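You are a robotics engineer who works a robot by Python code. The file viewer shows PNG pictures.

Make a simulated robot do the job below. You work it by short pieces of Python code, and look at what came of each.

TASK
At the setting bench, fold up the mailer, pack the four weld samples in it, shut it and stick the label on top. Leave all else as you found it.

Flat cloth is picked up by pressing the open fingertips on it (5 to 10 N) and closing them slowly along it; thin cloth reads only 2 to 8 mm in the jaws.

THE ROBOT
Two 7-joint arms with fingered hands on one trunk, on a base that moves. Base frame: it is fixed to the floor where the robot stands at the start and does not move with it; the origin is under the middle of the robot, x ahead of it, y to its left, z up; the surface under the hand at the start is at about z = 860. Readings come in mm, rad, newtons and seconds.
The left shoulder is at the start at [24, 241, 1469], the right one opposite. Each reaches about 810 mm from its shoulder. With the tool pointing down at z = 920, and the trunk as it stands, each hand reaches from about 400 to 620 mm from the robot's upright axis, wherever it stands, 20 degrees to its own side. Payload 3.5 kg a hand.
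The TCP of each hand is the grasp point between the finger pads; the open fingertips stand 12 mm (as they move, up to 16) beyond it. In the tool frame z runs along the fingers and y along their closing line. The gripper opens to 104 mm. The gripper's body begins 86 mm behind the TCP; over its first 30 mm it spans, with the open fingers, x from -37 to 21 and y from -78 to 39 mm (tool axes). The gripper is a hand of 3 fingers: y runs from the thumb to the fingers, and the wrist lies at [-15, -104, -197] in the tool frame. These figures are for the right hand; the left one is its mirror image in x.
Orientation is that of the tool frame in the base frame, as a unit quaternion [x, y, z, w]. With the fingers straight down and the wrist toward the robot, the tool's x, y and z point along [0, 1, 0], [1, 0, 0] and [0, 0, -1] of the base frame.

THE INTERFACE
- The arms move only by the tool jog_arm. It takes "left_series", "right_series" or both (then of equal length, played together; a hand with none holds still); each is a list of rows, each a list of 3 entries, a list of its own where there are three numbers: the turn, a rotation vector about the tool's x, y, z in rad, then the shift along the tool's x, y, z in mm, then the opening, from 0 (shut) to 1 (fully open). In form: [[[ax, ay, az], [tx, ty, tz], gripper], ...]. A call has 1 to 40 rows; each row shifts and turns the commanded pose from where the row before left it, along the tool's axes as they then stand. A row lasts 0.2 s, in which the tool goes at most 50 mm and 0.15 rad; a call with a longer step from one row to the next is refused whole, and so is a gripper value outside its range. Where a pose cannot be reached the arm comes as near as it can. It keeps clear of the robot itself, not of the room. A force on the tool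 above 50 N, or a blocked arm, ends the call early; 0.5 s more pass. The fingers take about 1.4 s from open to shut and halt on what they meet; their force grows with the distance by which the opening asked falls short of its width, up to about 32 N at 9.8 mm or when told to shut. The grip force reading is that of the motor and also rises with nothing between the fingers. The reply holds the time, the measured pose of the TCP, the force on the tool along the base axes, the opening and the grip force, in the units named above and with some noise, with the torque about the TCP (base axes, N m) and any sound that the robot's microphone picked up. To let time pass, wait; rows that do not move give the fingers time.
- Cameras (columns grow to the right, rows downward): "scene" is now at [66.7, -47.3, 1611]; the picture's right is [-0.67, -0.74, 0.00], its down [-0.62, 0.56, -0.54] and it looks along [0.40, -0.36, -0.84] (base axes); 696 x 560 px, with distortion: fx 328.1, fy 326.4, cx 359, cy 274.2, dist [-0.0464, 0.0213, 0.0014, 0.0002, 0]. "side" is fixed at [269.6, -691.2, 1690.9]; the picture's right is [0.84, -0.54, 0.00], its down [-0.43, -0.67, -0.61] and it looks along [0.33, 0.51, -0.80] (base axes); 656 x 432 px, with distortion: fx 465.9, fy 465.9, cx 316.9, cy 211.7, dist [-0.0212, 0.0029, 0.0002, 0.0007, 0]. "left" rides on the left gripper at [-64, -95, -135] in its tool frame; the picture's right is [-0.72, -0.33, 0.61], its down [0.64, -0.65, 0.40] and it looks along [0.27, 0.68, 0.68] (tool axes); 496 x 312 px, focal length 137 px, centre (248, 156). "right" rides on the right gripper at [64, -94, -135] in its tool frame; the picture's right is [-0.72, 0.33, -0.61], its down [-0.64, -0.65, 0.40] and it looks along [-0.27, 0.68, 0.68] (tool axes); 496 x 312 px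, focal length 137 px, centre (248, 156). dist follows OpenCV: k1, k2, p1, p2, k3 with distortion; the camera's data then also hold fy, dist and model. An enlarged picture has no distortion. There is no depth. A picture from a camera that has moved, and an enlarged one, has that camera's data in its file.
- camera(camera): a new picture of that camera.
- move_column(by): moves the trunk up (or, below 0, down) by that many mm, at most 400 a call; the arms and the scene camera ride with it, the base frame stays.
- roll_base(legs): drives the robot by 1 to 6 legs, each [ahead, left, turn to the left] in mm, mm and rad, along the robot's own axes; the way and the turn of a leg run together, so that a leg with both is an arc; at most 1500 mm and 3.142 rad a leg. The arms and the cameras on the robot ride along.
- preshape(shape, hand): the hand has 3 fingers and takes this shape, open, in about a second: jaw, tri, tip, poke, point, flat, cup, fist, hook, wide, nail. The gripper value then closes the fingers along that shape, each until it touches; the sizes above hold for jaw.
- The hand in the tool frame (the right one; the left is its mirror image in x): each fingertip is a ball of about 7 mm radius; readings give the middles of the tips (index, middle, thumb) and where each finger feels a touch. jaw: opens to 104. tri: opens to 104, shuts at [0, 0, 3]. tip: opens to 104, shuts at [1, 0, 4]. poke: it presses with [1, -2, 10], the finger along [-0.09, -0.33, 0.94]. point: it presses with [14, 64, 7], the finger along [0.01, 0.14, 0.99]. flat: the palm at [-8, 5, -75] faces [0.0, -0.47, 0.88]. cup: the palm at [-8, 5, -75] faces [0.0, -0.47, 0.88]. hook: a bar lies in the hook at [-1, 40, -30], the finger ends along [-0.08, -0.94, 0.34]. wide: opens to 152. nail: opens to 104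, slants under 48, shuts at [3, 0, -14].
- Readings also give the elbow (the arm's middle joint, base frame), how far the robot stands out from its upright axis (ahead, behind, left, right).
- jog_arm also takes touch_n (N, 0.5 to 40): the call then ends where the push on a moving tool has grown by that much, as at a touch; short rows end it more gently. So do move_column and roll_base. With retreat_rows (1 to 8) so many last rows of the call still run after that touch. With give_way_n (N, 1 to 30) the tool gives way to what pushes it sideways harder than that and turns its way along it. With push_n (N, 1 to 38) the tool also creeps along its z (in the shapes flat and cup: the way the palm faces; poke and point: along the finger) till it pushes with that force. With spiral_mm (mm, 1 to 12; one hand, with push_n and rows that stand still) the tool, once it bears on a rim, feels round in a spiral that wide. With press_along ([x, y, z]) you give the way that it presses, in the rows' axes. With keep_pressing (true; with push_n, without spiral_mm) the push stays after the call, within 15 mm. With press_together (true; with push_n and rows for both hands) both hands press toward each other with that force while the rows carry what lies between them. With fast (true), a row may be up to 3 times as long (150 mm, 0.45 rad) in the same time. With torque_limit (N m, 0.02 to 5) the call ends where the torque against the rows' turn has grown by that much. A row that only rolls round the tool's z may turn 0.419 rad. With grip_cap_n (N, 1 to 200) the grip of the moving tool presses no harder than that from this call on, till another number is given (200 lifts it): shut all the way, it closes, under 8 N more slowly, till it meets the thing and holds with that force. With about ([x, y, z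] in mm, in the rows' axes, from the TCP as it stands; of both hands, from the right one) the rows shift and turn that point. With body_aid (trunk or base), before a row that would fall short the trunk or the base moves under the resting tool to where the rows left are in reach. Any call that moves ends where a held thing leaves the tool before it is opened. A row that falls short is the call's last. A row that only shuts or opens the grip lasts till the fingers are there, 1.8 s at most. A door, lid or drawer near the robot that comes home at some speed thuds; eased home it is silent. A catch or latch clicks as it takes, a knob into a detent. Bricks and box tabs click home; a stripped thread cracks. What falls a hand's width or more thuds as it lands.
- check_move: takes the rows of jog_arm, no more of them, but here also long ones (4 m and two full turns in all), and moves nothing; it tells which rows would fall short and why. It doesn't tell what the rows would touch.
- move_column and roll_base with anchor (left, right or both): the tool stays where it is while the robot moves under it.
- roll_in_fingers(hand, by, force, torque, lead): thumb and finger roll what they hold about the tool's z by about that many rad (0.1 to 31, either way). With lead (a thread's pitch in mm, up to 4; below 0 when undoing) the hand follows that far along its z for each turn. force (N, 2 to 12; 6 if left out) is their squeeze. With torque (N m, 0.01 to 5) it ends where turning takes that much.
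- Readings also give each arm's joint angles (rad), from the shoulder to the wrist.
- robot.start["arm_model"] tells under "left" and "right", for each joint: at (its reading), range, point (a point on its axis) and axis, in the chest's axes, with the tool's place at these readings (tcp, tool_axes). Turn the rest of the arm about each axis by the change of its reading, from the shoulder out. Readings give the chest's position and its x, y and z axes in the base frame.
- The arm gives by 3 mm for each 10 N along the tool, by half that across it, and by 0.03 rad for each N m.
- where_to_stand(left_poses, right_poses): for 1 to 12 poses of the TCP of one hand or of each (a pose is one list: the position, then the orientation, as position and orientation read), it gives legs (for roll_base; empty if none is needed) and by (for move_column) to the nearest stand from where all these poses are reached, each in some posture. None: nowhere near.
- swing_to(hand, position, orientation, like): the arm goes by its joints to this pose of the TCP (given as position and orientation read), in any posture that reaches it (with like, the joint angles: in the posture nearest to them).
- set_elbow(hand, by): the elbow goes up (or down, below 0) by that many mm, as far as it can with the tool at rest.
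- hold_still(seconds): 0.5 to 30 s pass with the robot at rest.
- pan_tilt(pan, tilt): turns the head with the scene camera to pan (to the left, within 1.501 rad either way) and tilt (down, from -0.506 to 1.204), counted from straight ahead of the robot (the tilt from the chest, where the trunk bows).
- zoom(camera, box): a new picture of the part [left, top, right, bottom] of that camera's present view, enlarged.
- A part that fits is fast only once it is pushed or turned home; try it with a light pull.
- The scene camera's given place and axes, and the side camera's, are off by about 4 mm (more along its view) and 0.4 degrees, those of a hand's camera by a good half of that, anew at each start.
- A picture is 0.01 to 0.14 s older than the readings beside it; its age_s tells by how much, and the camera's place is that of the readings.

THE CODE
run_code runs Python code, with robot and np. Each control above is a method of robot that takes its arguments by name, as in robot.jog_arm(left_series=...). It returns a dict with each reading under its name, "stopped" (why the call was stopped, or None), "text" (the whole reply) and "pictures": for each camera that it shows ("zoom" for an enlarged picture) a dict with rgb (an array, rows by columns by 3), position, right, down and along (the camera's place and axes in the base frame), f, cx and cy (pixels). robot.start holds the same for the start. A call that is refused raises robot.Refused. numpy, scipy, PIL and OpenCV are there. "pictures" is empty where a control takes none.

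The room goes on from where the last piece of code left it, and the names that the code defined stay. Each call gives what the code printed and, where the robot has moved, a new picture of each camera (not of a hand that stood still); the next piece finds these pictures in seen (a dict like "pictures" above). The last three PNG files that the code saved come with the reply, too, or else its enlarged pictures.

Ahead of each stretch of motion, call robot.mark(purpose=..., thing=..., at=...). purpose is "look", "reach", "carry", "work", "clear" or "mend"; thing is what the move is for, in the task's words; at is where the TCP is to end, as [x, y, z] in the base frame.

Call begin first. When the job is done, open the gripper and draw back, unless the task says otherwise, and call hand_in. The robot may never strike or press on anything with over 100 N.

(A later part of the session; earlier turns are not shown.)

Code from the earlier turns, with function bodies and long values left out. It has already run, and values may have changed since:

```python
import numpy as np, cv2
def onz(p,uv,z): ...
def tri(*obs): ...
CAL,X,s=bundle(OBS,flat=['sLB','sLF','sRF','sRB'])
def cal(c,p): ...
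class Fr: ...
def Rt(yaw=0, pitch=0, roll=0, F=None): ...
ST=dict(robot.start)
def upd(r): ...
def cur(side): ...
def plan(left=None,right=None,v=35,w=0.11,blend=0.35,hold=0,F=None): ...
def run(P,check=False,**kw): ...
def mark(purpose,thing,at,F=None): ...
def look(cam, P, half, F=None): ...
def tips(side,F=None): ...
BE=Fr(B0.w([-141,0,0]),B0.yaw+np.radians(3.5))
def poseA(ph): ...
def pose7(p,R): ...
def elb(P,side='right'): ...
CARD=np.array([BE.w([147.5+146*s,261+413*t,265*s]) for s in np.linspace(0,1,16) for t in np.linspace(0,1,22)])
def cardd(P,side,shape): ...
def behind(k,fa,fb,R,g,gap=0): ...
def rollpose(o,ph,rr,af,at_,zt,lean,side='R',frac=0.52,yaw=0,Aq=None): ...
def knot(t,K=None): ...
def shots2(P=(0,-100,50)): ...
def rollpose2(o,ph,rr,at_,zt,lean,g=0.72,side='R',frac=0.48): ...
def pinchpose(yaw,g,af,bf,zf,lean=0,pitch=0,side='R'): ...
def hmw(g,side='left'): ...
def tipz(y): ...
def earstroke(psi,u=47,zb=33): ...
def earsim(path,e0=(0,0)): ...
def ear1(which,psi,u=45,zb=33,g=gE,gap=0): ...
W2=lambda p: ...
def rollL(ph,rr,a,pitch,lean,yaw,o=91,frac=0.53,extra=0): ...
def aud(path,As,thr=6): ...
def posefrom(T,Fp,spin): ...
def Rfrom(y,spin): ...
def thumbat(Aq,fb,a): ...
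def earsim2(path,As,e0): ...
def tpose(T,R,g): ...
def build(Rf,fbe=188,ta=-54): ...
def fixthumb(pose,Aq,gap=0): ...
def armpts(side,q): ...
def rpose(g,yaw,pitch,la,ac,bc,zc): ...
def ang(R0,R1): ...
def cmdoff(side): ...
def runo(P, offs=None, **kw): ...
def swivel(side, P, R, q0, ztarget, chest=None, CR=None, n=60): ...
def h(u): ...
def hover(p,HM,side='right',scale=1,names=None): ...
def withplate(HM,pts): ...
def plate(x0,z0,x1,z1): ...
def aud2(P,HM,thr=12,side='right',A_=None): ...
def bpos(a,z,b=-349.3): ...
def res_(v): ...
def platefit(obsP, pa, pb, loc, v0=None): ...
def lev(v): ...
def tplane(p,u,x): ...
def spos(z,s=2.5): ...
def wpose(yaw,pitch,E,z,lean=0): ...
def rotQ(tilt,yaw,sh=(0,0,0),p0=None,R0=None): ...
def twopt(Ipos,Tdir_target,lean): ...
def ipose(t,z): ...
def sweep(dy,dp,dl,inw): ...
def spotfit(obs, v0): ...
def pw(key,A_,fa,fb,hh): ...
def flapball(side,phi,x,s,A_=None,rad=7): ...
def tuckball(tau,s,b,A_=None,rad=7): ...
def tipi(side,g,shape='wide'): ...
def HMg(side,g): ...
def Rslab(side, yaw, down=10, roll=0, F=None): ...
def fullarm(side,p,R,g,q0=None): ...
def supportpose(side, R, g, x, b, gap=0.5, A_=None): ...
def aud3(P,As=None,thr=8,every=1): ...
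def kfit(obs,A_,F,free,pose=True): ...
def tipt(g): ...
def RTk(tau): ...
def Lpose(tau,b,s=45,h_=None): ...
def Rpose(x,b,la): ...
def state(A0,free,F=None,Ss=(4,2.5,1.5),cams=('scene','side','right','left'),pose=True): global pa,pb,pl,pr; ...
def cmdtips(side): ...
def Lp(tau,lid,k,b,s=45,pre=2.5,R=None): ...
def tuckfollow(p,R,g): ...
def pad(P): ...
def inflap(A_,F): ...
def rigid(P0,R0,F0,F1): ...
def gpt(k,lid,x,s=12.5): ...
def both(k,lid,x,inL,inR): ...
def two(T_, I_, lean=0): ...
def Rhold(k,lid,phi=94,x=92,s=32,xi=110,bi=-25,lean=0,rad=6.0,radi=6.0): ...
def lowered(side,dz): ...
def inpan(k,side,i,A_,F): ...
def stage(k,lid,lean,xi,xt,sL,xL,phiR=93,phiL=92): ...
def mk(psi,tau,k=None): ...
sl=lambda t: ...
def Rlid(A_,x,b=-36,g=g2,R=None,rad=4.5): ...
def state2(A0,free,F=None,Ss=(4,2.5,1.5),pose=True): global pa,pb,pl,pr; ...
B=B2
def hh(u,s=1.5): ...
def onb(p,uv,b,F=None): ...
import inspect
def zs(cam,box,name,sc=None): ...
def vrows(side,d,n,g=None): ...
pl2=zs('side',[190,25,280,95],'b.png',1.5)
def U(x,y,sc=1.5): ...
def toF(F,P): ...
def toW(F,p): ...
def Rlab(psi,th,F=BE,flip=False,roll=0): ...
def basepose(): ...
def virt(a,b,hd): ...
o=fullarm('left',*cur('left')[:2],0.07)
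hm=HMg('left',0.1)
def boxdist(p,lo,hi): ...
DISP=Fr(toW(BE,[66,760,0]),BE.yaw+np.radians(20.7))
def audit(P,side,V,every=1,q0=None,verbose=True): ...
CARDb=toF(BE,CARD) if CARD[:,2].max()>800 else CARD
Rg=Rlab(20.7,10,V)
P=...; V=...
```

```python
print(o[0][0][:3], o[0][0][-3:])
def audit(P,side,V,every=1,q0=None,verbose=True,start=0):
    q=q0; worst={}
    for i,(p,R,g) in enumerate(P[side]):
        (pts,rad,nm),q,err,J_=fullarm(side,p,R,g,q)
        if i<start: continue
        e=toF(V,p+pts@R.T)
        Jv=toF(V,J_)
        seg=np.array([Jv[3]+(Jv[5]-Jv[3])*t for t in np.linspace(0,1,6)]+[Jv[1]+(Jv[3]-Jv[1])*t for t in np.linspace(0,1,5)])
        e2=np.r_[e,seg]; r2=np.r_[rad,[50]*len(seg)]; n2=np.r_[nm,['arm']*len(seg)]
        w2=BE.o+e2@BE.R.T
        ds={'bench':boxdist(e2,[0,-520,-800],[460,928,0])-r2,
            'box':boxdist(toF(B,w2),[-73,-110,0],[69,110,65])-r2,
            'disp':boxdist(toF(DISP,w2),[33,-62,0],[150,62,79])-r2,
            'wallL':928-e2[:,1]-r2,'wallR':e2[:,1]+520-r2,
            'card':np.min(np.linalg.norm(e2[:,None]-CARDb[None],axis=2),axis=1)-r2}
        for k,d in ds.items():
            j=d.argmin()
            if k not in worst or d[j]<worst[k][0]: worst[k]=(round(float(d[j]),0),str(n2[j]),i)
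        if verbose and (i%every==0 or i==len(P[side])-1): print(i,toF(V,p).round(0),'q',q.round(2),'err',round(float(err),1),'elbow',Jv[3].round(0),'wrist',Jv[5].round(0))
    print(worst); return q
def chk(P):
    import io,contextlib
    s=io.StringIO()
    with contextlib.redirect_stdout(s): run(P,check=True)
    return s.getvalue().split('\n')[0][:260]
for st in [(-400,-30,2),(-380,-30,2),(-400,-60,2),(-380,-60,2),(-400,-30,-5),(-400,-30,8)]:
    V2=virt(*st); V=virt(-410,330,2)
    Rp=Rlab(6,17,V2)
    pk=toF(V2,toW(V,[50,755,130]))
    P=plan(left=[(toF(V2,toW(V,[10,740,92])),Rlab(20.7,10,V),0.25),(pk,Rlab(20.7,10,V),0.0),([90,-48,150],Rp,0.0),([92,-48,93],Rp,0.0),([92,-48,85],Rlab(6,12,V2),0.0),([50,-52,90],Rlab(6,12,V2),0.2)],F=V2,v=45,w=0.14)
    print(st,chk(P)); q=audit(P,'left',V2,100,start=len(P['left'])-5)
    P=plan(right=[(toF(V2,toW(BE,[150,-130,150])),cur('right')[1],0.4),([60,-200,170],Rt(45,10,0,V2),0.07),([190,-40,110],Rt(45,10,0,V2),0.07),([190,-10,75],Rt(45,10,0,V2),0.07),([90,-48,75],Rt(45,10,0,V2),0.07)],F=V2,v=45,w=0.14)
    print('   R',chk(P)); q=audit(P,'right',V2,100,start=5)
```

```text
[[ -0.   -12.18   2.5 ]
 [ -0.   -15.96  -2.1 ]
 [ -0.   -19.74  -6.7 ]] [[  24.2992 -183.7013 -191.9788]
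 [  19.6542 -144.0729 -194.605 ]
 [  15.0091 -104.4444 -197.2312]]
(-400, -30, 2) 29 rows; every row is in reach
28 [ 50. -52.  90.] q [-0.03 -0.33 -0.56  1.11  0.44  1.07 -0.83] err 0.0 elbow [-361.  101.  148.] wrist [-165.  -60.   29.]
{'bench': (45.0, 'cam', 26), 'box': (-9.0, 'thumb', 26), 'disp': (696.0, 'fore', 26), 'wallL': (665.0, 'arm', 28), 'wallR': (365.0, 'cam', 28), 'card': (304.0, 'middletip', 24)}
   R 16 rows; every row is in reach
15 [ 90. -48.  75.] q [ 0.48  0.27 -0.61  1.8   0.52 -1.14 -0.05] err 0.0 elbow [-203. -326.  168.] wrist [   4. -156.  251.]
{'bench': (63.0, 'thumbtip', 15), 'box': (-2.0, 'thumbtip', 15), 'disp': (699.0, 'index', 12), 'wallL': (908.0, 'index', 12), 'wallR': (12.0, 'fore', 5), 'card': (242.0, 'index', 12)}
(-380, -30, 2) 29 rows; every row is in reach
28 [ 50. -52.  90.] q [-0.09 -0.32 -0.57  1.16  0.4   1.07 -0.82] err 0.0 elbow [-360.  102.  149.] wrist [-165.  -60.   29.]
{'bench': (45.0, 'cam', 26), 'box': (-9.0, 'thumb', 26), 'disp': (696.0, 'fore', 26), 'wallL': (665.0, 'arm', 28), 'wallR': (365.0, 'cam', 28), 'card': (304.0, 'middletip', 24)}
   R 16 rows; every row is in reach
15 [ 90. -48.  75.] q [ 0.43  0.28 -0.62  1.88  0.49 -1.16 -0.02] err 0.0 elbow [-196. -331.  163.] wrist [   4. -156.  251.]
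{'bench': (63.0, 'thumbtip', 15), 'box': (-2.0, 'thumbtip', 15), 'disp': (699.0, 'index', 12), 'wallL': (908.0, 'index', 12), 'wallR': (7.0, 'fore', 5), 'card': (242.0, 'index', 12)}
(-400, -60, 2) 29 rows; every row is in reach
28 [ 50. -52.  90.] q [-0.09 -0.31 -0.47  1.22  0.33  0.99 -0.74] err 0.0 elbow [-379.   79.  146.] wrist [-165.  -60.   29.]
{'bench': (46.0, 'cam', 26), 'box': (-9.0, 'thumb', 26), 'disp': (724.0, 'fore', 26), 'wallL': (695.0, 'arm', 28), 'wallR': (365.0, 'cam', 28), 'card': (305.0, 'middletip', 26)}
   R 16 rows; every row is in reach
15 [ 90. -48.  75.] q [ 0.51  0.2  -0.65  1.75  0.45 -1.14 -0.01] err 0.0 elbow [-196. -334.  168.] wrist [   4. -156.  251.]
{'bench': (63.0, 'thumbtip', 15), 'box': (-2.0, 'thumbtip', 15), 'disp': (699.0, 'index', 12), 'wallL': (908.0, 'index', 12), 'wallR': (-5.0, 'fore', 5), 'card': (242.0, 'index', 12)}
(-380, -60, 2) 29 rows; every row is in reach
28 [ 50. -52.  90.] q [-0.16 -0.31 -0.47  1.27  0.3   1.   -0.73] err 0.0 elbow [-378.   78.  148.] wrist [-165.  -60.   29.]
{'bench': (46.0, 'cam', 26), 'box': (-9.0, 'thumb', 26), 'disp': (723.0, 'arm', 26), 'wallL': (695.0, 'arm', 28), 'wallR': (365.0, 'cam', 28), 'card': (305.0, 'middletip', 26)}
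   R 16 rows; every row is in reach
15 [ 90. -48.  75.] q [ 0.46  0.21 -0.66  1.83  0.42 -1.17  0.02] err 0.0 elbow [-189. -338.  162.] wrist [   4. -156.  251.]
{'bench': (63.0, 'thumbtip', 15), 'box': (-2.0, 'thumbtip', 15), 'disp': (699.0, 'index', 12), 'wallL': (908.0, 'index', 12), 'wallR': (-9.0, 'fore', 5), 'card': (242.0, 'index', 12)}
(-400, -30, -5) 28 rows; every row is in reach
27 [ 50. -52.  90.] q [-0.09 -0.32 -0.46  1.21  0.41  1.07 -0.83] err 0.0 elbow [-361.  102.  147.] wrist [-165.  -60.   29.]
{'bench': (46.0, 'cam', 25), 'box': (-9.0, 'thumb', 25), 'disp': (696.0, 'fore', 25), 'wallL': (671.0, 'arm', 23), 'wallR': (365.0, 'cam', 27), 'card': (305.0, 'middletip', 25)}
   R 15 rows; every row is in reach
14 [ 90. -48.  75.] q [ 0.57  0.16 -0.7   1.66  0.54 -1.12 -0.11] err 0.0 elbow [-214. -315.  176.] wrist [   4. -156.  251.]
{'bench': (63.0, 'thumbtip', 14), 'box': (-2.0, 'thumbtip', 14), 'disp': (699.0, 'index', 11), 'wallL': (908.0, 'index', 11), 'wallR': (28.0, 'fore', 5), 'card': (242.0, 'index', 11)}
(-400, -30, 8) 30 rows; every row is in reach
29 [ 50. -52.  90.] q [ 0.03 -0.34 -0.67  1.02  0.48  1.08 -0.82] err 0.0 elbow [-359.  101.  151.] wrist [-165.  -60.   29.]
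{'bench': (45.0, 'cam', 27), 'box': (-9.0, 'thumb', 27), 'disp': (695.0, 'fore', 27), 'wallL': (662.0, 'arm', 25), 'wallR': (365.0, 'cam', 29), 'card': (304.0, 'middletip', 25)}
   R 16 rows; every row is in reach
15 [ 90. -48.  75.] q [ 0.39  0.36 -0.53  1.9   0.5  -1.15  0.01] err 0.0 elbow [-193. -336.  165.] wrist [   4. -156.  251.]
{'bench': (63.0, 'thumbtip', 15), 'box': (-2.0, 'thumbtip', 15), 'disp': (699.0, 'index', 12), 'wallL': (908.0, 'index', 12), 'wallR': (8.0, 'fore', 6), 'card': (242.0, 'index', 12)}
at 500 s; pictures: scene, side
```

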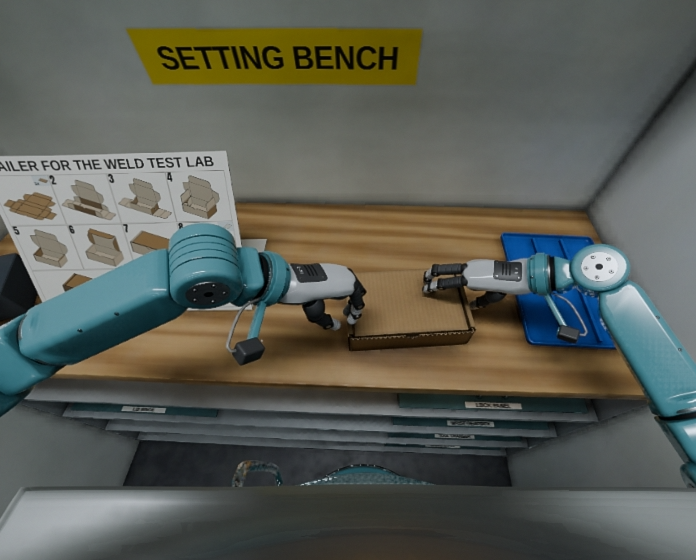

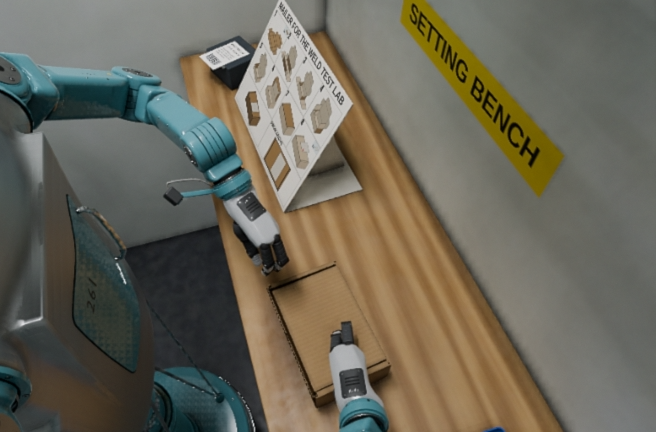

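```python
ST1=(-400,330,1.8); ST2=(-395,-25,1.8)
V1=virt(*ST1); V2=virt(*ST2)
pR,RRc=cur('right')[:2]; pL,RLc=cur('left')[:2]
gR=0.07; gL=0.22
rpath=[(toF(BE,pR)+[0,0,45],RRc,0.56),(toF(BE,toW(V2,[110,-120,180])),Rt(35,8,0,V2),gR)]
lpath=[(toF(BE,toW(V1,[-45,718,112])),Rlab(20.7,10,V1),gL)]
P=plan(left=lpath,right=rpath,F=BE,v=30,w=0.11)
print(len(P['left']),len(P['right']),chk(P))
qL=audit(P,'left',BE,4); qR=audit(P,'right',BE,3)
# after the roll
print('post-roll:')
Pq={'left':[P['left'][-1]],'right':[P['right'][-1]]}
audit(Pq,'left',V1,q0=qL); audit(Pq,'right',V1,q0=qR); audit(Pq,'right',V2,q0=qR)
P2=plan(left=[(toF(V1,P['left'][-1][0]),Rlab(20.7,10,V1),gL),([76,764,80],Rlab(20.7,10,V1),gL),([66,760,130],Rlab(20.7,10,V1),0)],F=V1,v=40,w=0.14)
print(chk(P2)); audit(P2,'left',V1,100,start=len(P2['left'])-6)
```

```text
19 19 19 rows; every row is in reach
0 [ 59.  73. 130.] q [ 0.72  0.74 -1.03  2.26  0.85 -1.03  0.26] err 0.0 elbow [-105.  452.  248.] wrist [ 10. 203. 306.]
4 [ 60. 148. 126.] q [ 0.26  1.01 -0.83  2.46  0.2  -0.74  0.56] err 0.0 elbow [-211.  507.  258.] wrist [-70. 266. 266.]
8 [ 60. 226. 122.] q [-0.48  0.87 -0.3   2.41 -0.66 -0.41  1.01] err 0.0 elbow [-345.  483.  243.] wrist [-132.  307.  204.]
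12 [ 60. 304. 118.] q [-0.62 -0.06  0.27  2.19 -1.02  0.4   0.99] err 0.0 elbow [-425.  247.  179.] wrist [-162.  329.  133.]
16 [ 60. 381. 113.] q [-0.36 -0.37  0.62  1.88 -0.69  0.79  0.64] err 0.0 elbow [-350.  166.  158.] wrist [-154.  342.   64.]
18 [ 61. 407. 112.] q [-0.27 -0.38  0.69  1.78 -0.56  0.87  0.54] err 0.0 elbow [-327.  164.  152.] wrist [-143.  346.   43.]
{'bench': (53.0, 'cam', 18), 'box': (56.0, 'middletip', 0), 'disp': (296.0, 'middletip', 18), 'wallL': (350.0, 'fore', 5), 'wallR': (559.0, 'index', 0), 'card': (113.0, 'thumbtip', 18)}
0 [ 148. -125.   75.] q [ 0.24  0.55 -0.22  1.76  1.49 -1.16 -1.23] err 0.0 elbow [-163. -370.  179.] wrist [ 105. -297.  213.]
3 [ 151. -122.  116.] q [ 0.28  0.58 -0.21  1.87  1.44 -1.17 -1.04] err 0.0 elbow [-153. -377.  186.] wrist [ 104. -290.  255.]
6 [ 164. -113.  131.] q [ 0.32  0.57 -0.25  1.94  1.26 -1.15 -0.75] err 0.0 elbow [-143. -372.  187.] wrist [ 100. -268.  279.]
9 [ 176. -103.  144.] q [ 0.38  0.53 -0.29  2.    1.05 -1.19 -0.48] err 0.0 elbow [-128. -360.  186.] wrist [  99. -243.  300.]
12 [189. -93. 157.] q [ 0.45  0.47 -0.33  2.02  0.86 -1.28 -0.24] err 0.0 elbow [-109. -342.  186.] wrist [ 101. -215.  322.]
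15 [201. -84. 170.] q [ 0.54  0.4  -0.38  2.02  0.69 -1.41 -0.04] err 0.0 elbow [ -86. -320.  189.] wrist [ 106. -187.  344.]
18 [210. -76. 180.] q [ 0.61  0.34 -0.42  2.    0.58 -1.51  0.09] err 0.0 elbow [ -67. -301.  195.] wrist [ 112. -164.  361.]
{'bench': (45.0, 'thumbtip', 0), 'box': (8.0, 'thumbtip', 1), 'disp': (779.0, 'index', 18), 'wallL': (973.0, 'index', 18), 'wallR': (78.0, 'fore', 3), 'card': (308.0, 'index', 18)}
post-roll:
0 [-45. 718. 112.] q [-0.27 -0.38  0.69  1.78 -0.56  0.87  0.54] err 0.0 elbow [-432.  475.  152.] wrist [-249.  657.   43.]
{'bench': (92.0, 'thumbtip', 0), 'box': (565.0, 'cam', 0), 'disp': (146.0, 'thumbtip', 0), 'wallL': (189.0, 'middletip', 0), 'wallR': (930.0, 'fore', 0), 'card': (210.0, 'thumbtip', 0)}
0 [105. 235. 180.] q [ 0.61  0.34 -0.42  2.    0.58 -1.51  0.09] err 0.0 elbow [-172.   10.  195.] wrist [  6. 148. 361.]
{'bench': (168.0, 'thumbtip', 0), 'box': (191.0, 'thumbtip', 0), 'disp': (467.0, 'index', 0), 'wallL': (661.0, 'index', 0), 'wallR': (465.0, 'fore', 0), 'card': (100.0, 'middle', 0)}
0 [ 110. -120.  180.] q [ 0.61  0.34 -0.42  2.    0.58 -1.51  0.09] err 0.0 elbow [-167. -345.  195.] wrist [  11. -207.  361.]
{'bench': (168.0, 'thumbtip', 0), 'box': (103.0, 'thumbtip', 0), 'disp': (814.0, 'index', 0), 'wallL': (1016.0, 'index', 0), 'wallR': (110.0, 'fore', 0), 'card': (370.0, 'index', 0)}
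19 rows; every row is in reach
18 [ 66. 760. 130.] q [ 0.05 -0.23  0.7   1.58 -0.66  0.71  0.56] err 0.0 elbow [-344.  523.  131.] wrist [-138.  699.   61.]
{'bench': (32.0, 'cam', 16), 'box': (548.0, 'fore', 16), 'disp': (19.0, 'thumbtip', 16), 'wallL': (145.0, 'middletip', 16), 'wallR': (935.0, 'fore', 13), 'card': (126.0, 'thumbtip', 16)}
at 500 s; pictures: scene, side
```

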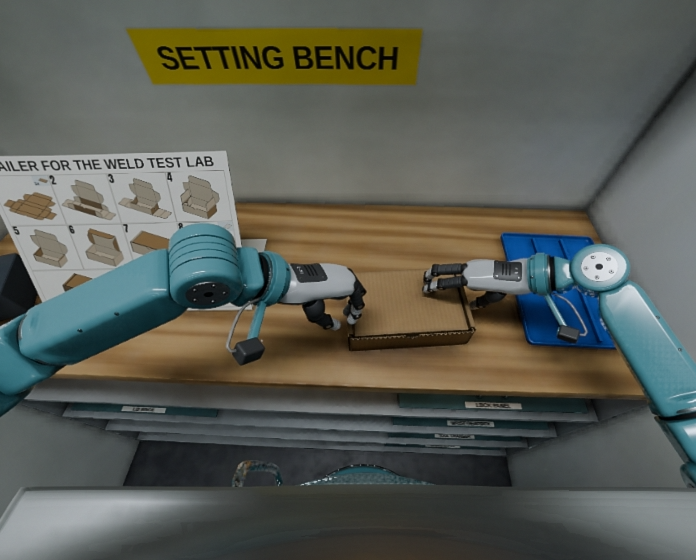

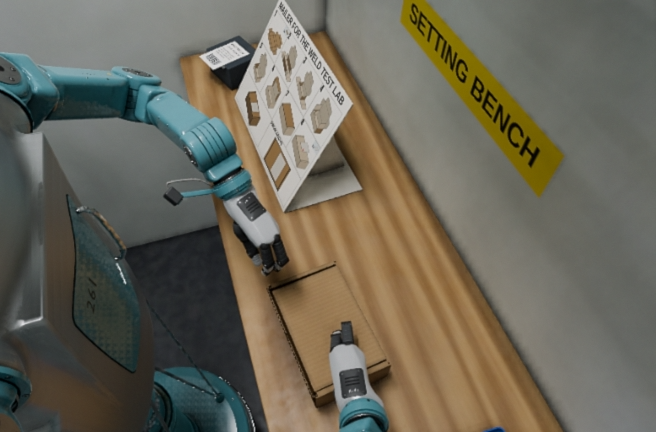

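```python
mark('reach','label',[76,764,80],BE)
r=run(P)
print(ST['stopped'],ST['stands out'],basepose())
for s in('left','right'): print(s,toF(BE,ST[s+'_position']).round(1),'elbow',toF(BE,ST[s+'_elbow']).round(0),ST[s+'_joint angles'],ST[s+'_wrist_force'],ST[s+'_gripper_width'])
print(toF(BE,ST['chest position']))
pz1=zs('side',[250,250,420,420],'a.png',1.5)
pz3=zs('scene',[335,255,490,365],'c.png',1.5)
```

```text
None [551.0, 240.0, 399.0, 396.0] (array([-294.4724,   18.9108]), np.float64(1.7792664915041494))
left [ 60.4 408.7 114.4] elbow [-397.  321.  165.] [-0.508, 0.199, 0.091, 1.789, 0.565, 0.857, -0.358] [0.5, 0.3, 0.7] 32.1
right [208.6 -76.  179.7] elbow [ -68. -300.  197.] [0.606, 0.337, -0.421, 2.005, 0.578, -1.504, 0.096] [0.4, 0.5, -0.2] 13.7
[-267.7258   21.0605  430.9   ]
at 506 s; pictures: scene, right, left, side, a.png, c.png
```

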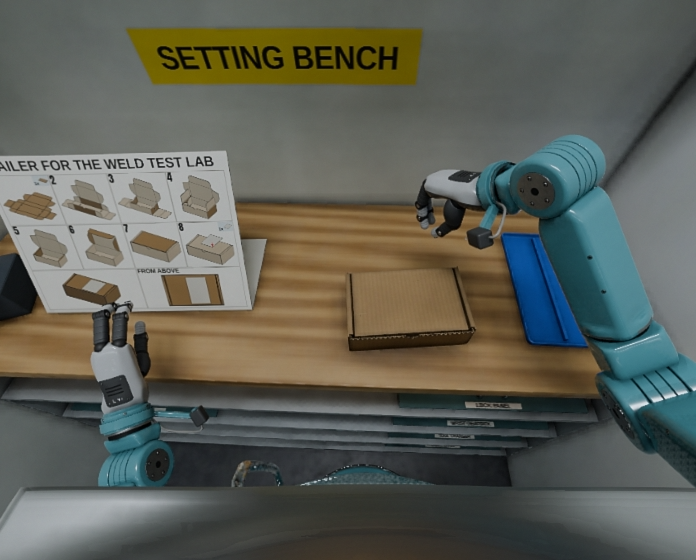

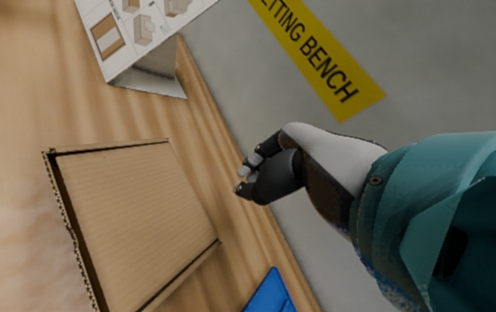

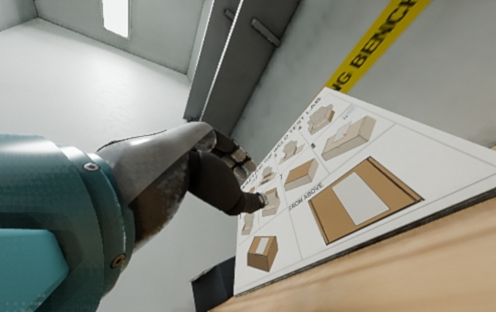

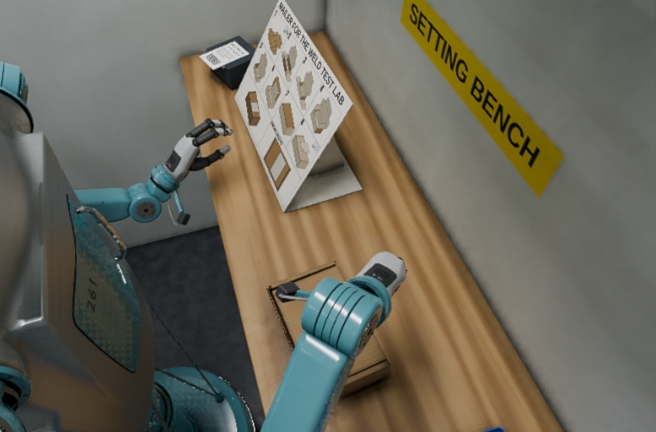

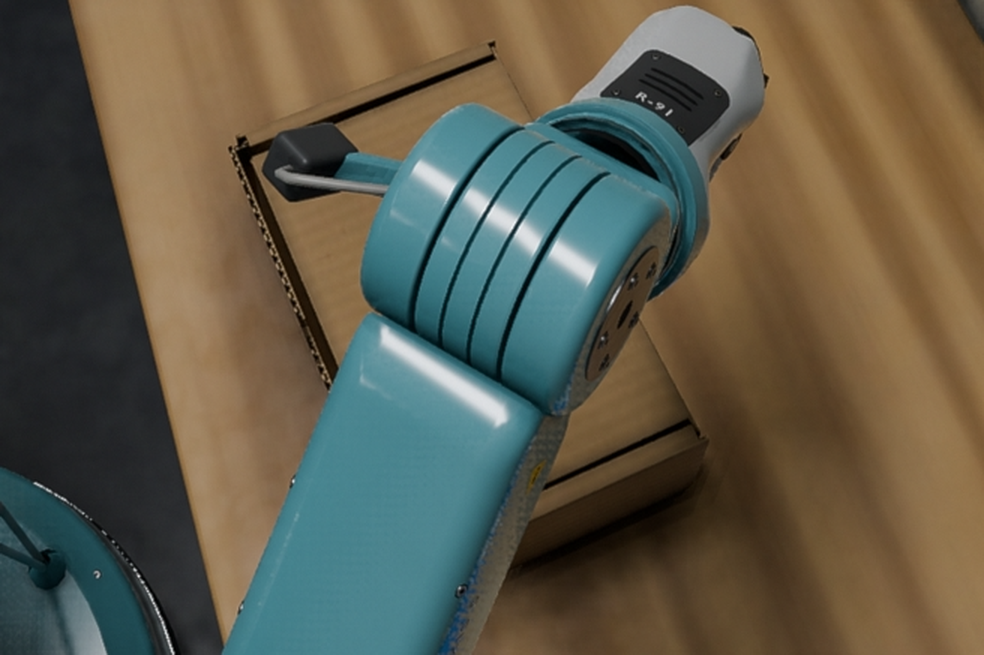

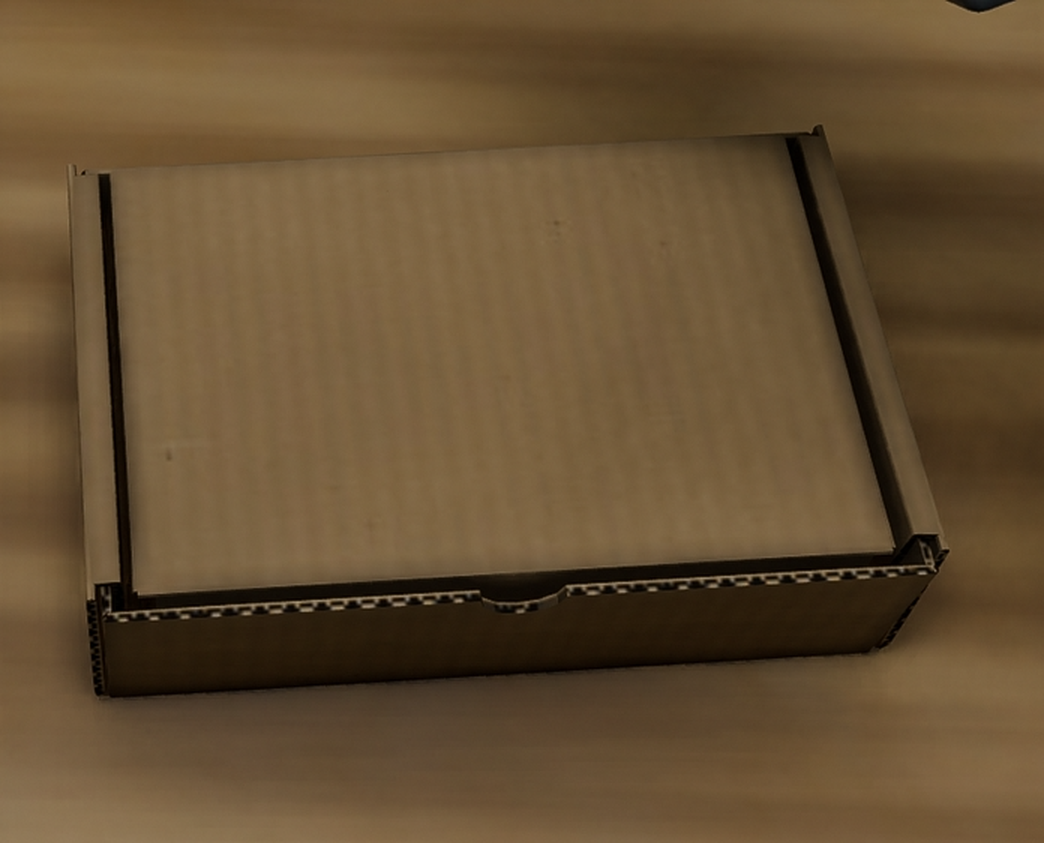

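```python
pc2=zs('scene',[50,215,260,315],'b.png',1.5)
# lid corners from the scene zoom (pz3) and the earlier side zoom
lid_sc=[(110,173),(786,137),(893,550),(137,594)]
for hgt in (64.3,):
    print([toF(B,onz(pz3,U(*q),860+(hgt if i<2 else 61))).round(1).tolist() for i,q in enumerate(lid_sc)])
lid_sd=[(496,58),(690,424),(417,543),(253,158)]
print([toF(B,onz(pz1,U(*q),860+(64.3 if i<2 else 61))).round(1).tolist() for i,q in enumerate(lid_sd)])
for q1,q2 in zip(lid_sc,lid_sd):
    t=tri((pz3,U(*q1)),(pz1,U(*q2))); 
    print(toF(B,t[0] if isinstance(t,tuple) else t).round(1), t[1] if isinstance(t,tuple) else '')
PZ_lid=(pz3,pz1)
```

```text
[[61.0, 88.5, 64.3], [60.0, -108.0, 64.3], [-70.2, -105.5, 61.0], [-68.6, 89.2, 61.0]]
[[66.6, 103.7, 64.3], [64.8, -96.3, 64.3], [-63.2, -93.2, 61.0], [-62.6, 102.6, 61.0]]
[57.9 92.  77.2] [6.1 6.1]
[  57.5 -102.    74.7] [4.9 4.9]
[-69.6 -99.   71.9] [5.8 5.8]
[-68.8  92.3  73.2] [5.8 5.8]
at 506 s; pictures: b.png
```

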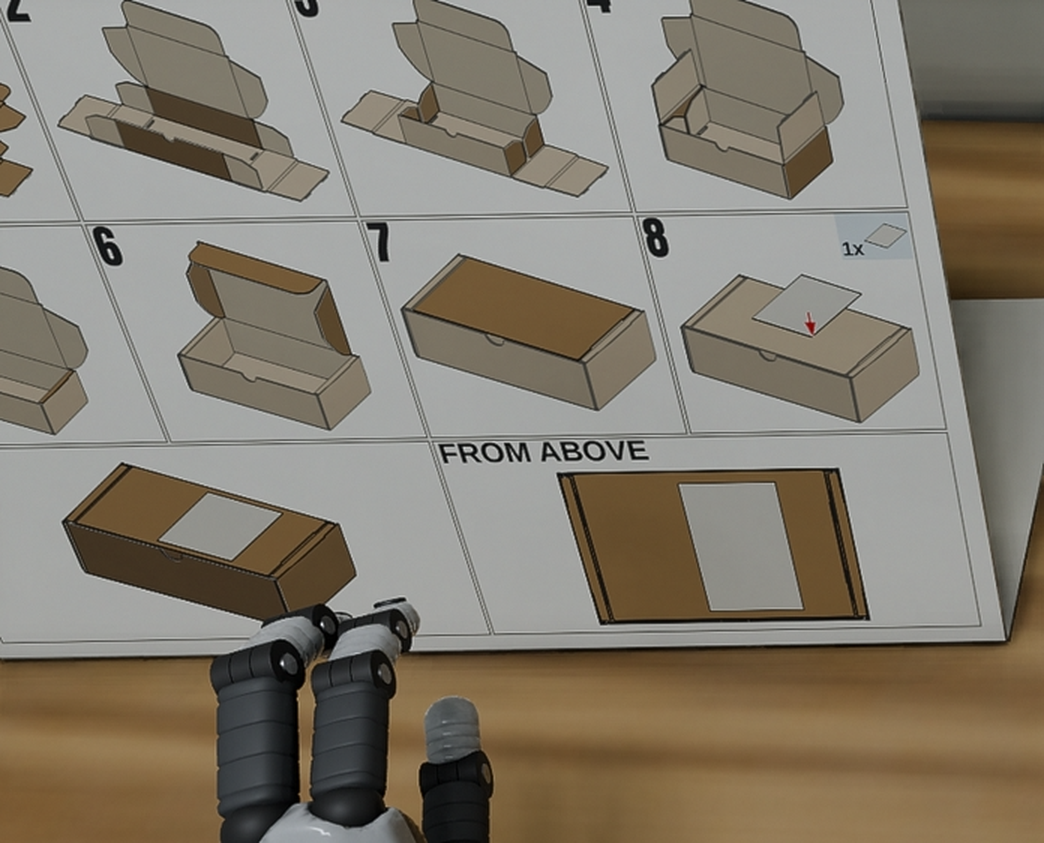

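```python
import cv2,types
Hh=cv2.getPerspectiveTransform(np.float32([(557,472),(839,468),(870,620),(600,624)]),np.float32([(68,109),(68,-109),(-68,-109),(-68,109)]))
print(cv2.perspectiveTransform(np.float32([[(679,485),(776,483),(804,609),(710,611)]]),Hh).round(1))
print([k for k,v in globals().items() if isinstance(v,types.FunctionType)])
print(CAL)
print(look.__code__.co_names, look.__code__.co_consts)
```

```text
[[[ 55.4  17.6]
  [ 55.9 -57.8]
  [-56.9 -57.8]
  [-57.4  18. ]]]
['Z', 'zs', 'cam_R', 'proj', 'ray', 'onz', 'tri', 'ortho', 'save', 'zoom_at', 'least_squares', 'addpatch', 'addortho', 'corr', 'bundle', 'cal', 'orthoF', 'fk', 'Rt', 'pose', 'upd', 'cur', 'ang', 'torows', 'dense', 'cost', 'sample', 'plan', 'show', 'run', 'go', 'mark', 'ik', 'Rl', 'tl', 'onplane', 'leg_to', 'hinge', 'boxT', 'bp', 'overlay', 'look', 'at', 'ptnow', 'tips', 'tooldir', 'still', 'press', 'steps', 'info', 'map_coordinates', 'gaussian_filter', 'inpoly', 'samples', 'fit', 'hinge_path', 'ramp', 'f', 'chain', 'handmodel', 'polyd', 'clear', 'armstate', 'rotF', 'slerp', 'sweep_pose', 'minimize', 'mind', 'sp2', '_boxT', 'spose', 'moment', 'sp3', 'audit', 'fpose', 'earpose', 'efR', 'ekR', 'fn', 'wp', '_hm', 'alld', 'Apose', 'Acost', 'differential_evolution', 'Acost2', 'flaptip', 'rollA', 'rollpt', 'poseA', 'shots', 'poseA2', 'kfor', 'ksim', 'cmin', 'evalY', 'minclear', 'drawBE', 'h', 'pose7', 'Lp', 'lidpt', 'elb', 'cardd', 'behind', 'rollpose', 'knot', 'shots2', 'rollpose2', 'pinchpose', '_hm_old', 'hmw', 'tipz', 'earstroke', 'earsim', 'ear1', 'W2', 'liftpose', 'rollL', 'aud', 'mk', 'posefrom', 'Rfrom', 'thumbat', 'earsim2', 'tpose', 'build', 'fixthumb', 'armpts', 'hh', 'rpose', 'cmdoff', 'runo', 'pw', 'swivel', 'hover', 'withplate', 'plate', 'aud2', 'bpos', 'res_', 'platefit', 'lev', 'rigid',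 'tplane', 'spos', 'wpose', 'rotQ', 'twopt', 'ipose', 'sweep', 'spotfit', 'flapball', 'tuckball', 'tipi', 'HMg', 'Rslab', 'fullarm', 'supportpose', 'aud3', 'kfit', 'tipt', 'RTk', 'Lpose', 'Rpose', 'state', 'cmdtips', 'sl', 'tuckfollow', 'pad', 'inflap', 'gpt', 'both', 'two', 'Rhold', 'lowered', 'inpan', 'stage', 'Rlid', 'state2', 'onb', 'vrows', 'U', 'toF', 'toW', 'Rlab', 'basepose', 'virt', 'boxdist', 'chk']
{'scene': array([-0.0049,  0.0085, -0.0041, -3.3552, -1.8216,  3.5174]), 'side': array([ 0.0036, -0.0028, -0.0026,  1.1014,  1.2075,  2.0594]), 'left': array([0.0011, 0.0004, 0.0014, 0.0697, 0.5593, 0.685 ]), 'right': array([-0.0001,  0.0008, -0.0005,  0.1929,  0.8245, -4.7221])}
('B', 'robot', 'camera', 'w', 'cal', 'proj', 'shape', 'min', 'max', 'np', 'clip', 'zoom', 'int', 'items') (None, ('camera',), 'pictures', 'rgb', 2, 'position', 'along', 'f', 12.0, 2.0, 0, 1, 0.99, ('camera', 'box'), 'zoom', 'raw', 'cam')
at 506 s; pictures: none, as the robot has not moved
```

```python
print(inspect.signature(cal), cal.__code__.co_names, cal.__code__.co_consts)
def CC(p,cam):
    try: return cal(p,cam)
    except Exception as e: return cal(cam,p)
c3=CC(pz3,'scene'); c1=CC(pz1,'side'); cl=CC(pl2,'side')
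print([toF(B,onz(c3,U(*q),860+(64.3 if i<2 else 61))).round(1).tolist() for i,q in enumerate(lid_sc)])
print([toF(B,onz(c1,U(*q),860+(64.3 if i<2 else 61))).round(1).tolist() for i,q in enumerate(lid_sd)])
for q1,q2 in zip(lid_sc,lid_sd):
    t=tri((c3,U(*q1)),(c1,U(*q2))); print(toF(B,t[0]).round(1), t[1])
print('bottom corner',toF(BE,onz(cl,U(468,616),860)))
for hgt in (70,75,80,85):
    Lc=np.array([toF(BE,onz(cl,U(*q),860+hgt)) for q in [(159,293),(489,154),(625,270),(291,417)]])
    print(hgt,Lc.round(1).tolist(),[round(float(np.linalg.norm(Lc[i]-Lc[(i+1)%4])),1) for i in range(4)],toF(BE,onz(cl,U(432,410),860+hgt)).round(1))
```

```text
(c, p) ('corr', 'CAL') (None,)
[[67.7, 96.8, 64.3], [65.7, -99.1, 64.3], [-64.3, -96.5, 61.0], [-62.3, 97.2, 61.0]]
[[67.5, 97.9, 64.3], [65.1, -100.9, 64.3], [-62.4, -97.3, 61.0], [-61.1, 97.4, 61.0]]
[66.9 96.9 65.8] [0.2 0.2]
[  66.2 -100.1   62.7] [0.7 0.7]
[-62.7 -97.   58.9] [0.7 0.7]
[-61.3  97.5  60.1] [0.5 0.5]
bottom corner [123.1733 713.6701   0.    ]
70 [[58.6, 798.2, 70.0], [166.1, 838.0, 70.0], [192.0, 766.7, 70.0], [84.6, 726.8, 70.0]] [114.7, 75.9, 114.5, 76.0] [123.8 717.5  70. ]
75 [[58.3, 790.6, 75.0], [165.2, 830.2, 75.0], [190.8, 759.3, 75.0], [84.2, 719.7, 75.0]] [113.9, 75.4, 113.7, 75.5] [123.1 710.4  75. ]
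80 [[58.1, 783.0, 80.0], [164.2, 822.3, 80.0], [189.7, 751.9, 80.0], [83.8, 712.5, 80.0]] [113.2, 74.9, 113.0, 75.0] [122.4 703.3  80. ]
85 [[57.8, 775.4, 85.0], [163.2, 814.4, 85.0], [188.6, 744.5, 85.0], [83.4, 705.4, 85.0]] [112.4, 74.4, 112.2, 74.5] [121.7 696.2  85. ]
at 506 s; pictures: none, as the robot has not moved
```

```python
def legBE(a,b,hd=None):
    (a0,b0),h0=basepose(); t=np.radians(h0); d=np.array([a-a0,b-b0])
    return [float(d[0]*np.cos(t)+d[1]*np.sin(t)),float(-d[0]*np.sin(t)+d[1]*np.cos(t)),0.0 if hd is None else float(np.radians(hd-h0))]
leg=legBE(-392,320); print(leg)
mark('reach','label',[-37,710,114],BE)
r=robot.roll_base(legs=[leg]); upd(r)
print(r['stopped'],ST['stands out'],basepose())
for s in('left','right'): print(s,toF(BE,ST[s+'_position']).round(1),'elbow',toF(BE,ST[s+'_elbow']).round(0))
```

```text
[-88.13204620799017, 303.97214159934634, 0.0]
None [550.0, 240.0, 399.0, 396.0] (array([-393.5184,  323.4838]), np.float64(2.180336948095726))
left [-40.9 713.6 112.9] elbow [-495.  623.  167.]
right [111.9 231.1 179.3] elbow [-168.    3.  191.]
at 508 s; pictures: scene, right, left, side
```

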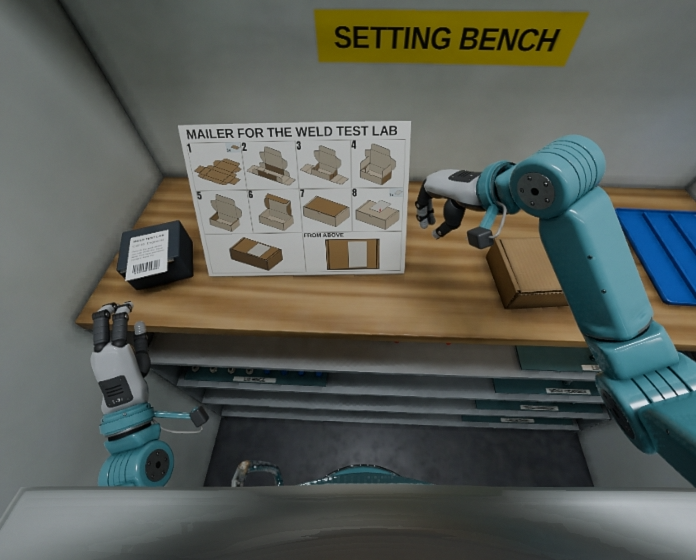

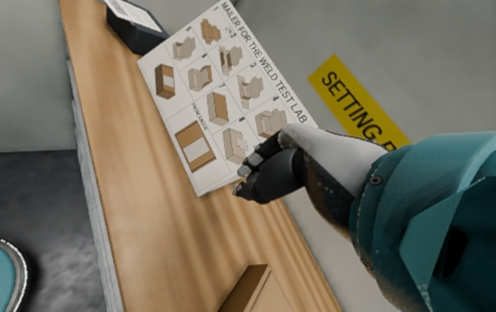

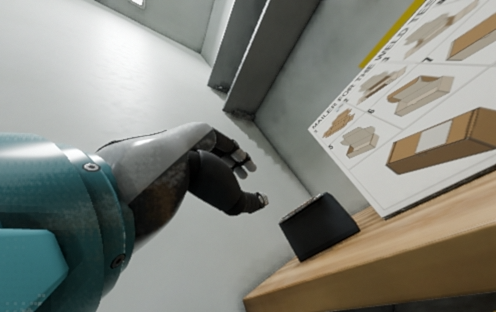

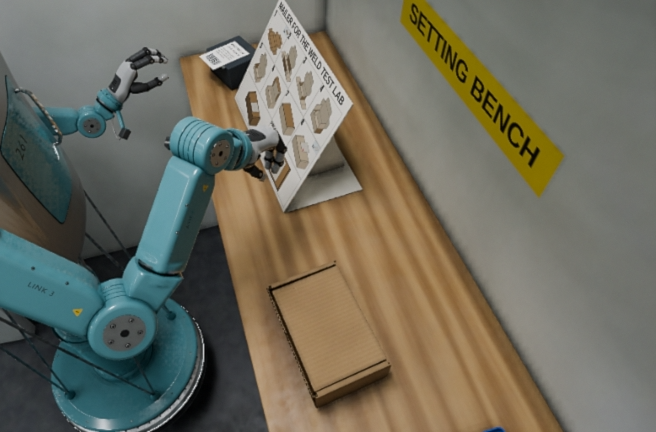

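```python
ls=zs('scene',[105,210,205,300],'a.png',1.5)
ll=zs('left',[262,175,372,275],'b.png',2)
ld=zs('side',[250,250,420,420],'c.png',1.5)
print(ls['rgb'].shape,ll['rgb'].shape)
```

```text
(562, 696, 3) (312, 496, 3)
at 508 s; pictures: a.png, b.png, c.png
```

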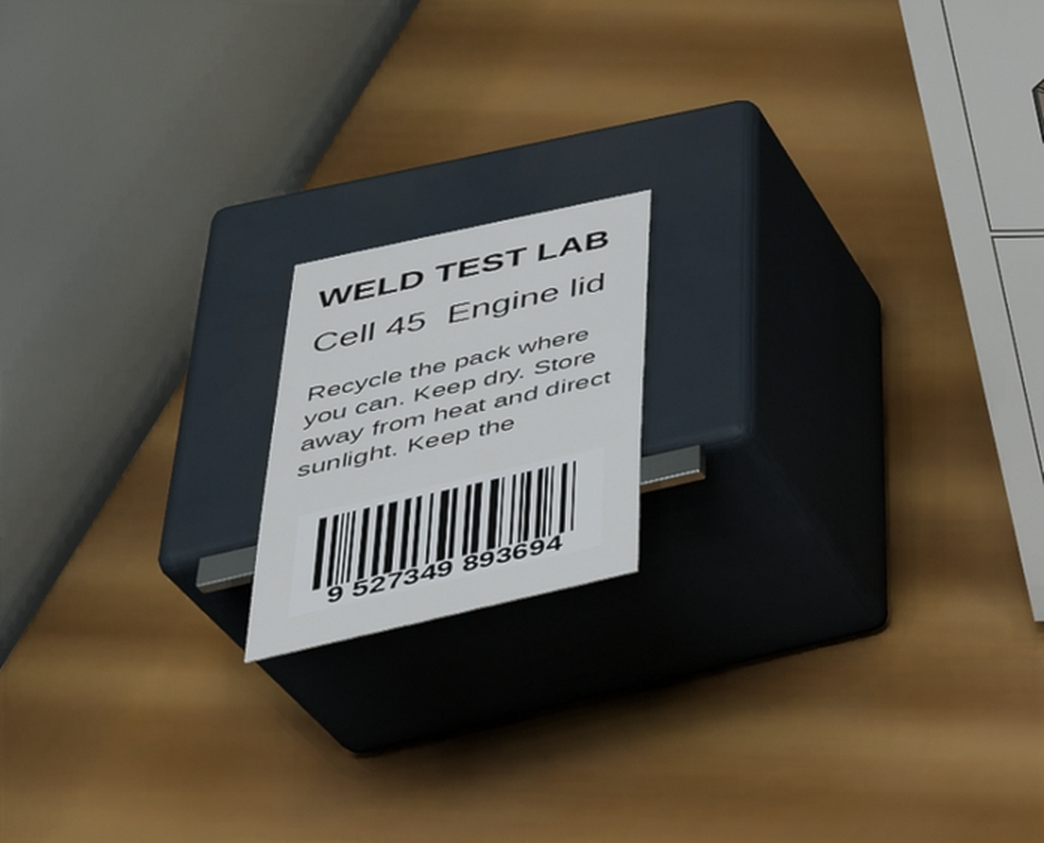

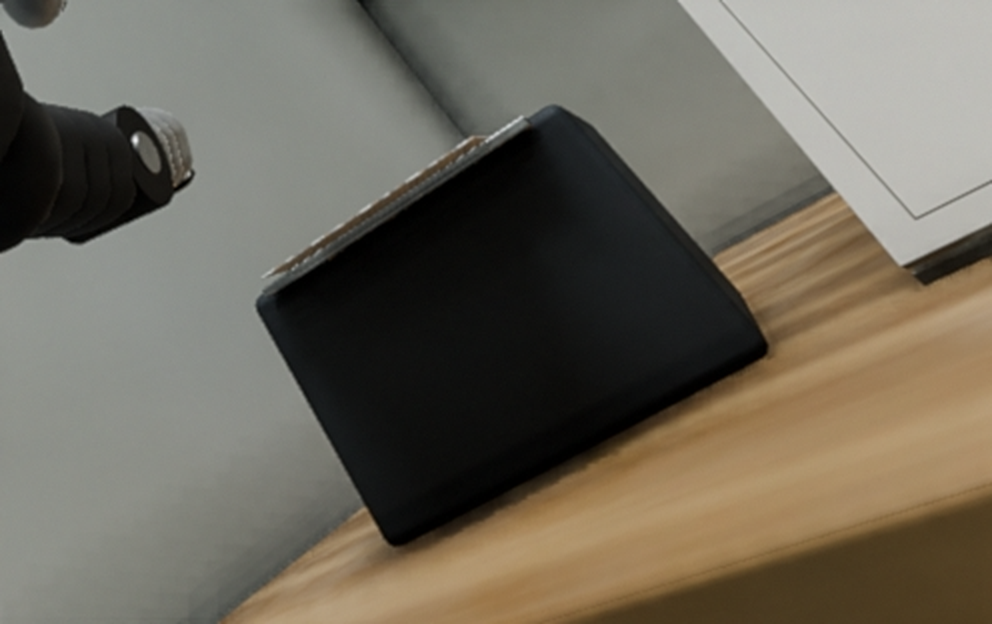

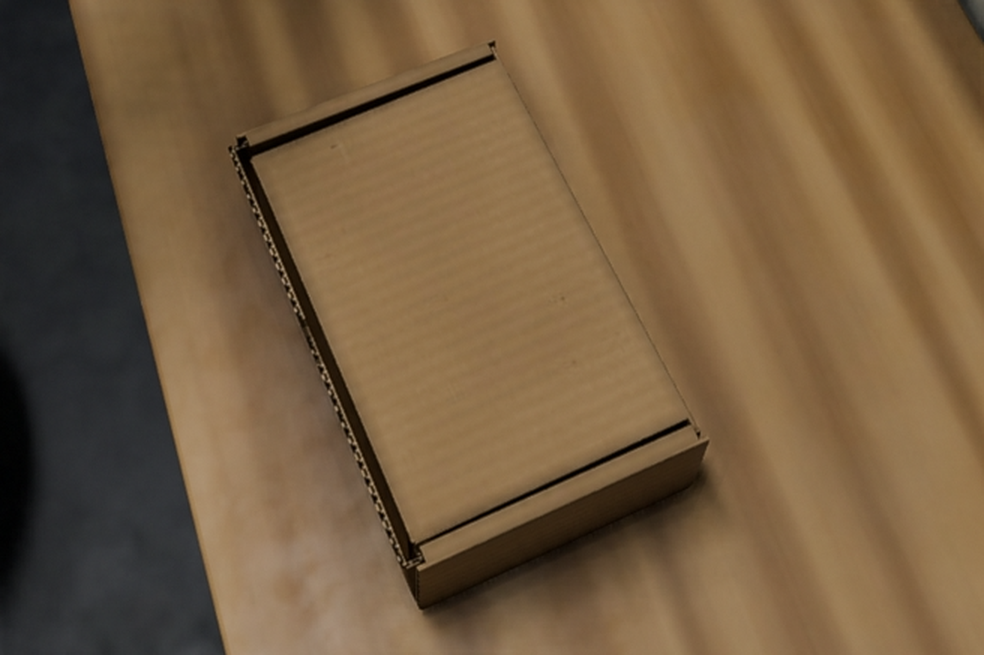

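```python
cs=cal('scene',ls); cL=cal('left',ll)
sd=[(159,293),(489,154),(625,270),(291,417)]
sc=[(245,662),(294,265),(651,190),(638,571)]
LC=[]
for q1,q2 in zip(sc,sd):
    t=tri((cs,U(*q1)),(cl,U(*q2))); LC.append(toF(BE,t[0])); print(LC[-1].round(1),t[1])
LC=np.array(LC); print([round(float(np.linalg.norm(LC[i]-LC[(i+1)%4])),1) for i in range(4)])
t=tri((cs,U(701,471)),(cl,U(386,405))); bar=toF(BE,t[0]); print('bar right top corner',bar.round(1),t[1])
# left cam: near corners
for q,i in (((263,277),0),((474,135),3)):
    t=tri((cs,U(*sc[i])),(cl,U(*sd[i])),(cL,U(*q,2))); print(i,toF(BE,t[0]).round(1),t[1])
    t=tri((cs,U(*sc[i])),(cL,U(*q,2))); print(i,toF(BE,t[0]).round(1),t[1])
ax=(LC[1]+LC[2]-LC[0]-LC[3])/2; yawL=np.degrees(np.arctan2(ax[1],ax[0])); mid=(LC[0]+LC[3])/2
DISP=Fr(toW(BE,[mid[0],mid[1],0]),BE.yaw+np.radians(yawL))
print(yawL,mid,toF(DISP,toW(BE,bar)))
print('bottom corners',[toF(DISP,onz(cs,U(*q),860)).round(1) for q in[(355,755),(887,628)]])
print(toF(DISP,cur('left')[0]), tips('left',DISP))
print('cam',toF(DISP,cL['position']))
```

```text
[ 58.9 795.6  72.6] [0.8 0.8]
[166.1 834.1  73.7] [1.2 1.2]
[191.4 761.8  74.2] [0.8 0.8]
[ 84.7 723.7  72.7] [0.5 0.5]
[113.9, 76.6, 113.3, 76.4]
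bar right top corner [111.6 720.5  72.9] [0.4 0.4]
0 [ 58.1 793.6  74.6] [0.8 1.4 0.7]
0 [ 57.9 794.   75.3] [0.1 0.1]
3 [ 83.9 722.6  74.5] [0.2 1.4 1.2]
3 [ 83.3 722.7  75.3] [0.4 0.4]
19.722279845127048 [ 71.8245 759.6545  72.65  ] [ 24.2103 -50.2632  72.9   ]
bottom corners [array([33.1, 58.8,  0. ]), array([ 32.8, -58.9,   0. ])]
[-121.6298   -5.3441  112.9   ] [[-113.9  -11.7  135.1]
 [-113.7    5.2  134.7]
 [-123.    -5.2   88.2]]
cam [-267.7142  -71.3293   43.7491]
at 508 s; pictures: none, as the robot has not moved
```

```python
DISP=Fr(toW(BE,[71.4,759.0,0]),BE.yaw+np.radians(19.8))
Rg=Rlab(0,8,DISP)
P=plan(left=[([-35,0,79],Rg,gL),([8.5,0,75],Rg,gL)],F=DISP,v=22,w=0.11,hold=1)
print(len(P['left']),chk(P)); audit(P,'left',BE,2,q0=np.array(ST['left_joint angles']))
hm=HMg('left',0.22); print(np.c_[hm[0],hm[1]][hm[2]=='cam'])
print(cmdoff('left'))
```

```text
9 9 rows; every row is in reach
0 [-33. 717. 110.] q [-0.48  0.2   0.09  1.76  0.56  0.86 -0.35] err 0.0 elbow [-487.  626.  162.] wrist [-237.  655.   41.]
2 [ -0. 731.  96.] q [-0.35  0.24  0.07  1.6   0.56  0.89 -0.31] err 0.0 elbow [-451.  638.  150.] wrist [-203.  671.   24.]
4 [ 35. 746.  81.] q [-0.2   0.28  0.04  1.41  0.55  0.94 -0.25] err 0.0 elbow [-409.  649.  142.] wrist [-167.  688.    6.]
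6 [ 71. 759.  76.] q [-0.07  0.3   0.02  1.26  0.54  0.95 -0.22] err 0.0 elbow [-370.  656.  139.] wrist [-132.  702.   -0.]
8 [ 79. 762.  75.] q [-0.04  0.3   0.01  1.23  0.54  0.95 -0.21] err 0.0 elbow [-361.  657.  139.] wrist [-123.  705.   -1.]
{'bench': (22.0, 'cam', 7), 'box': (559.0, 'cam', 0), 'disp': (18.0, 'thumbtip', 8), 'wallL': (146.0, 'middletip', 8), 'wallR': (1037.0, 'arm', 8), 'card': (115.0, 'thumbtip', 8)}
[[ -67.  -100.  -141.    20. ]
 [ -24.4  -74.6 -151.     8. ]
 [ -28.8  -77.2 -150.     8. ]
 [ -33.2  -79.8 -149.     8. ]
 [ -37.6  -82.4 -148.     8. ]
 [ -42.   -85.  -147.     8. ]
 [ -46.4  -87.6 -146.     8. ]
 [ -50.8  -90.2 -145.     8. ]
 [ -55.2  -92.8 -144.     8. ]
 [ -59.6  -95.4 -143.     8. ]
 [ -64.   -98.  -142.     8. ]]
[0.1455 0.2996 0.3207]
at 508 s; pictures: scene, side
```

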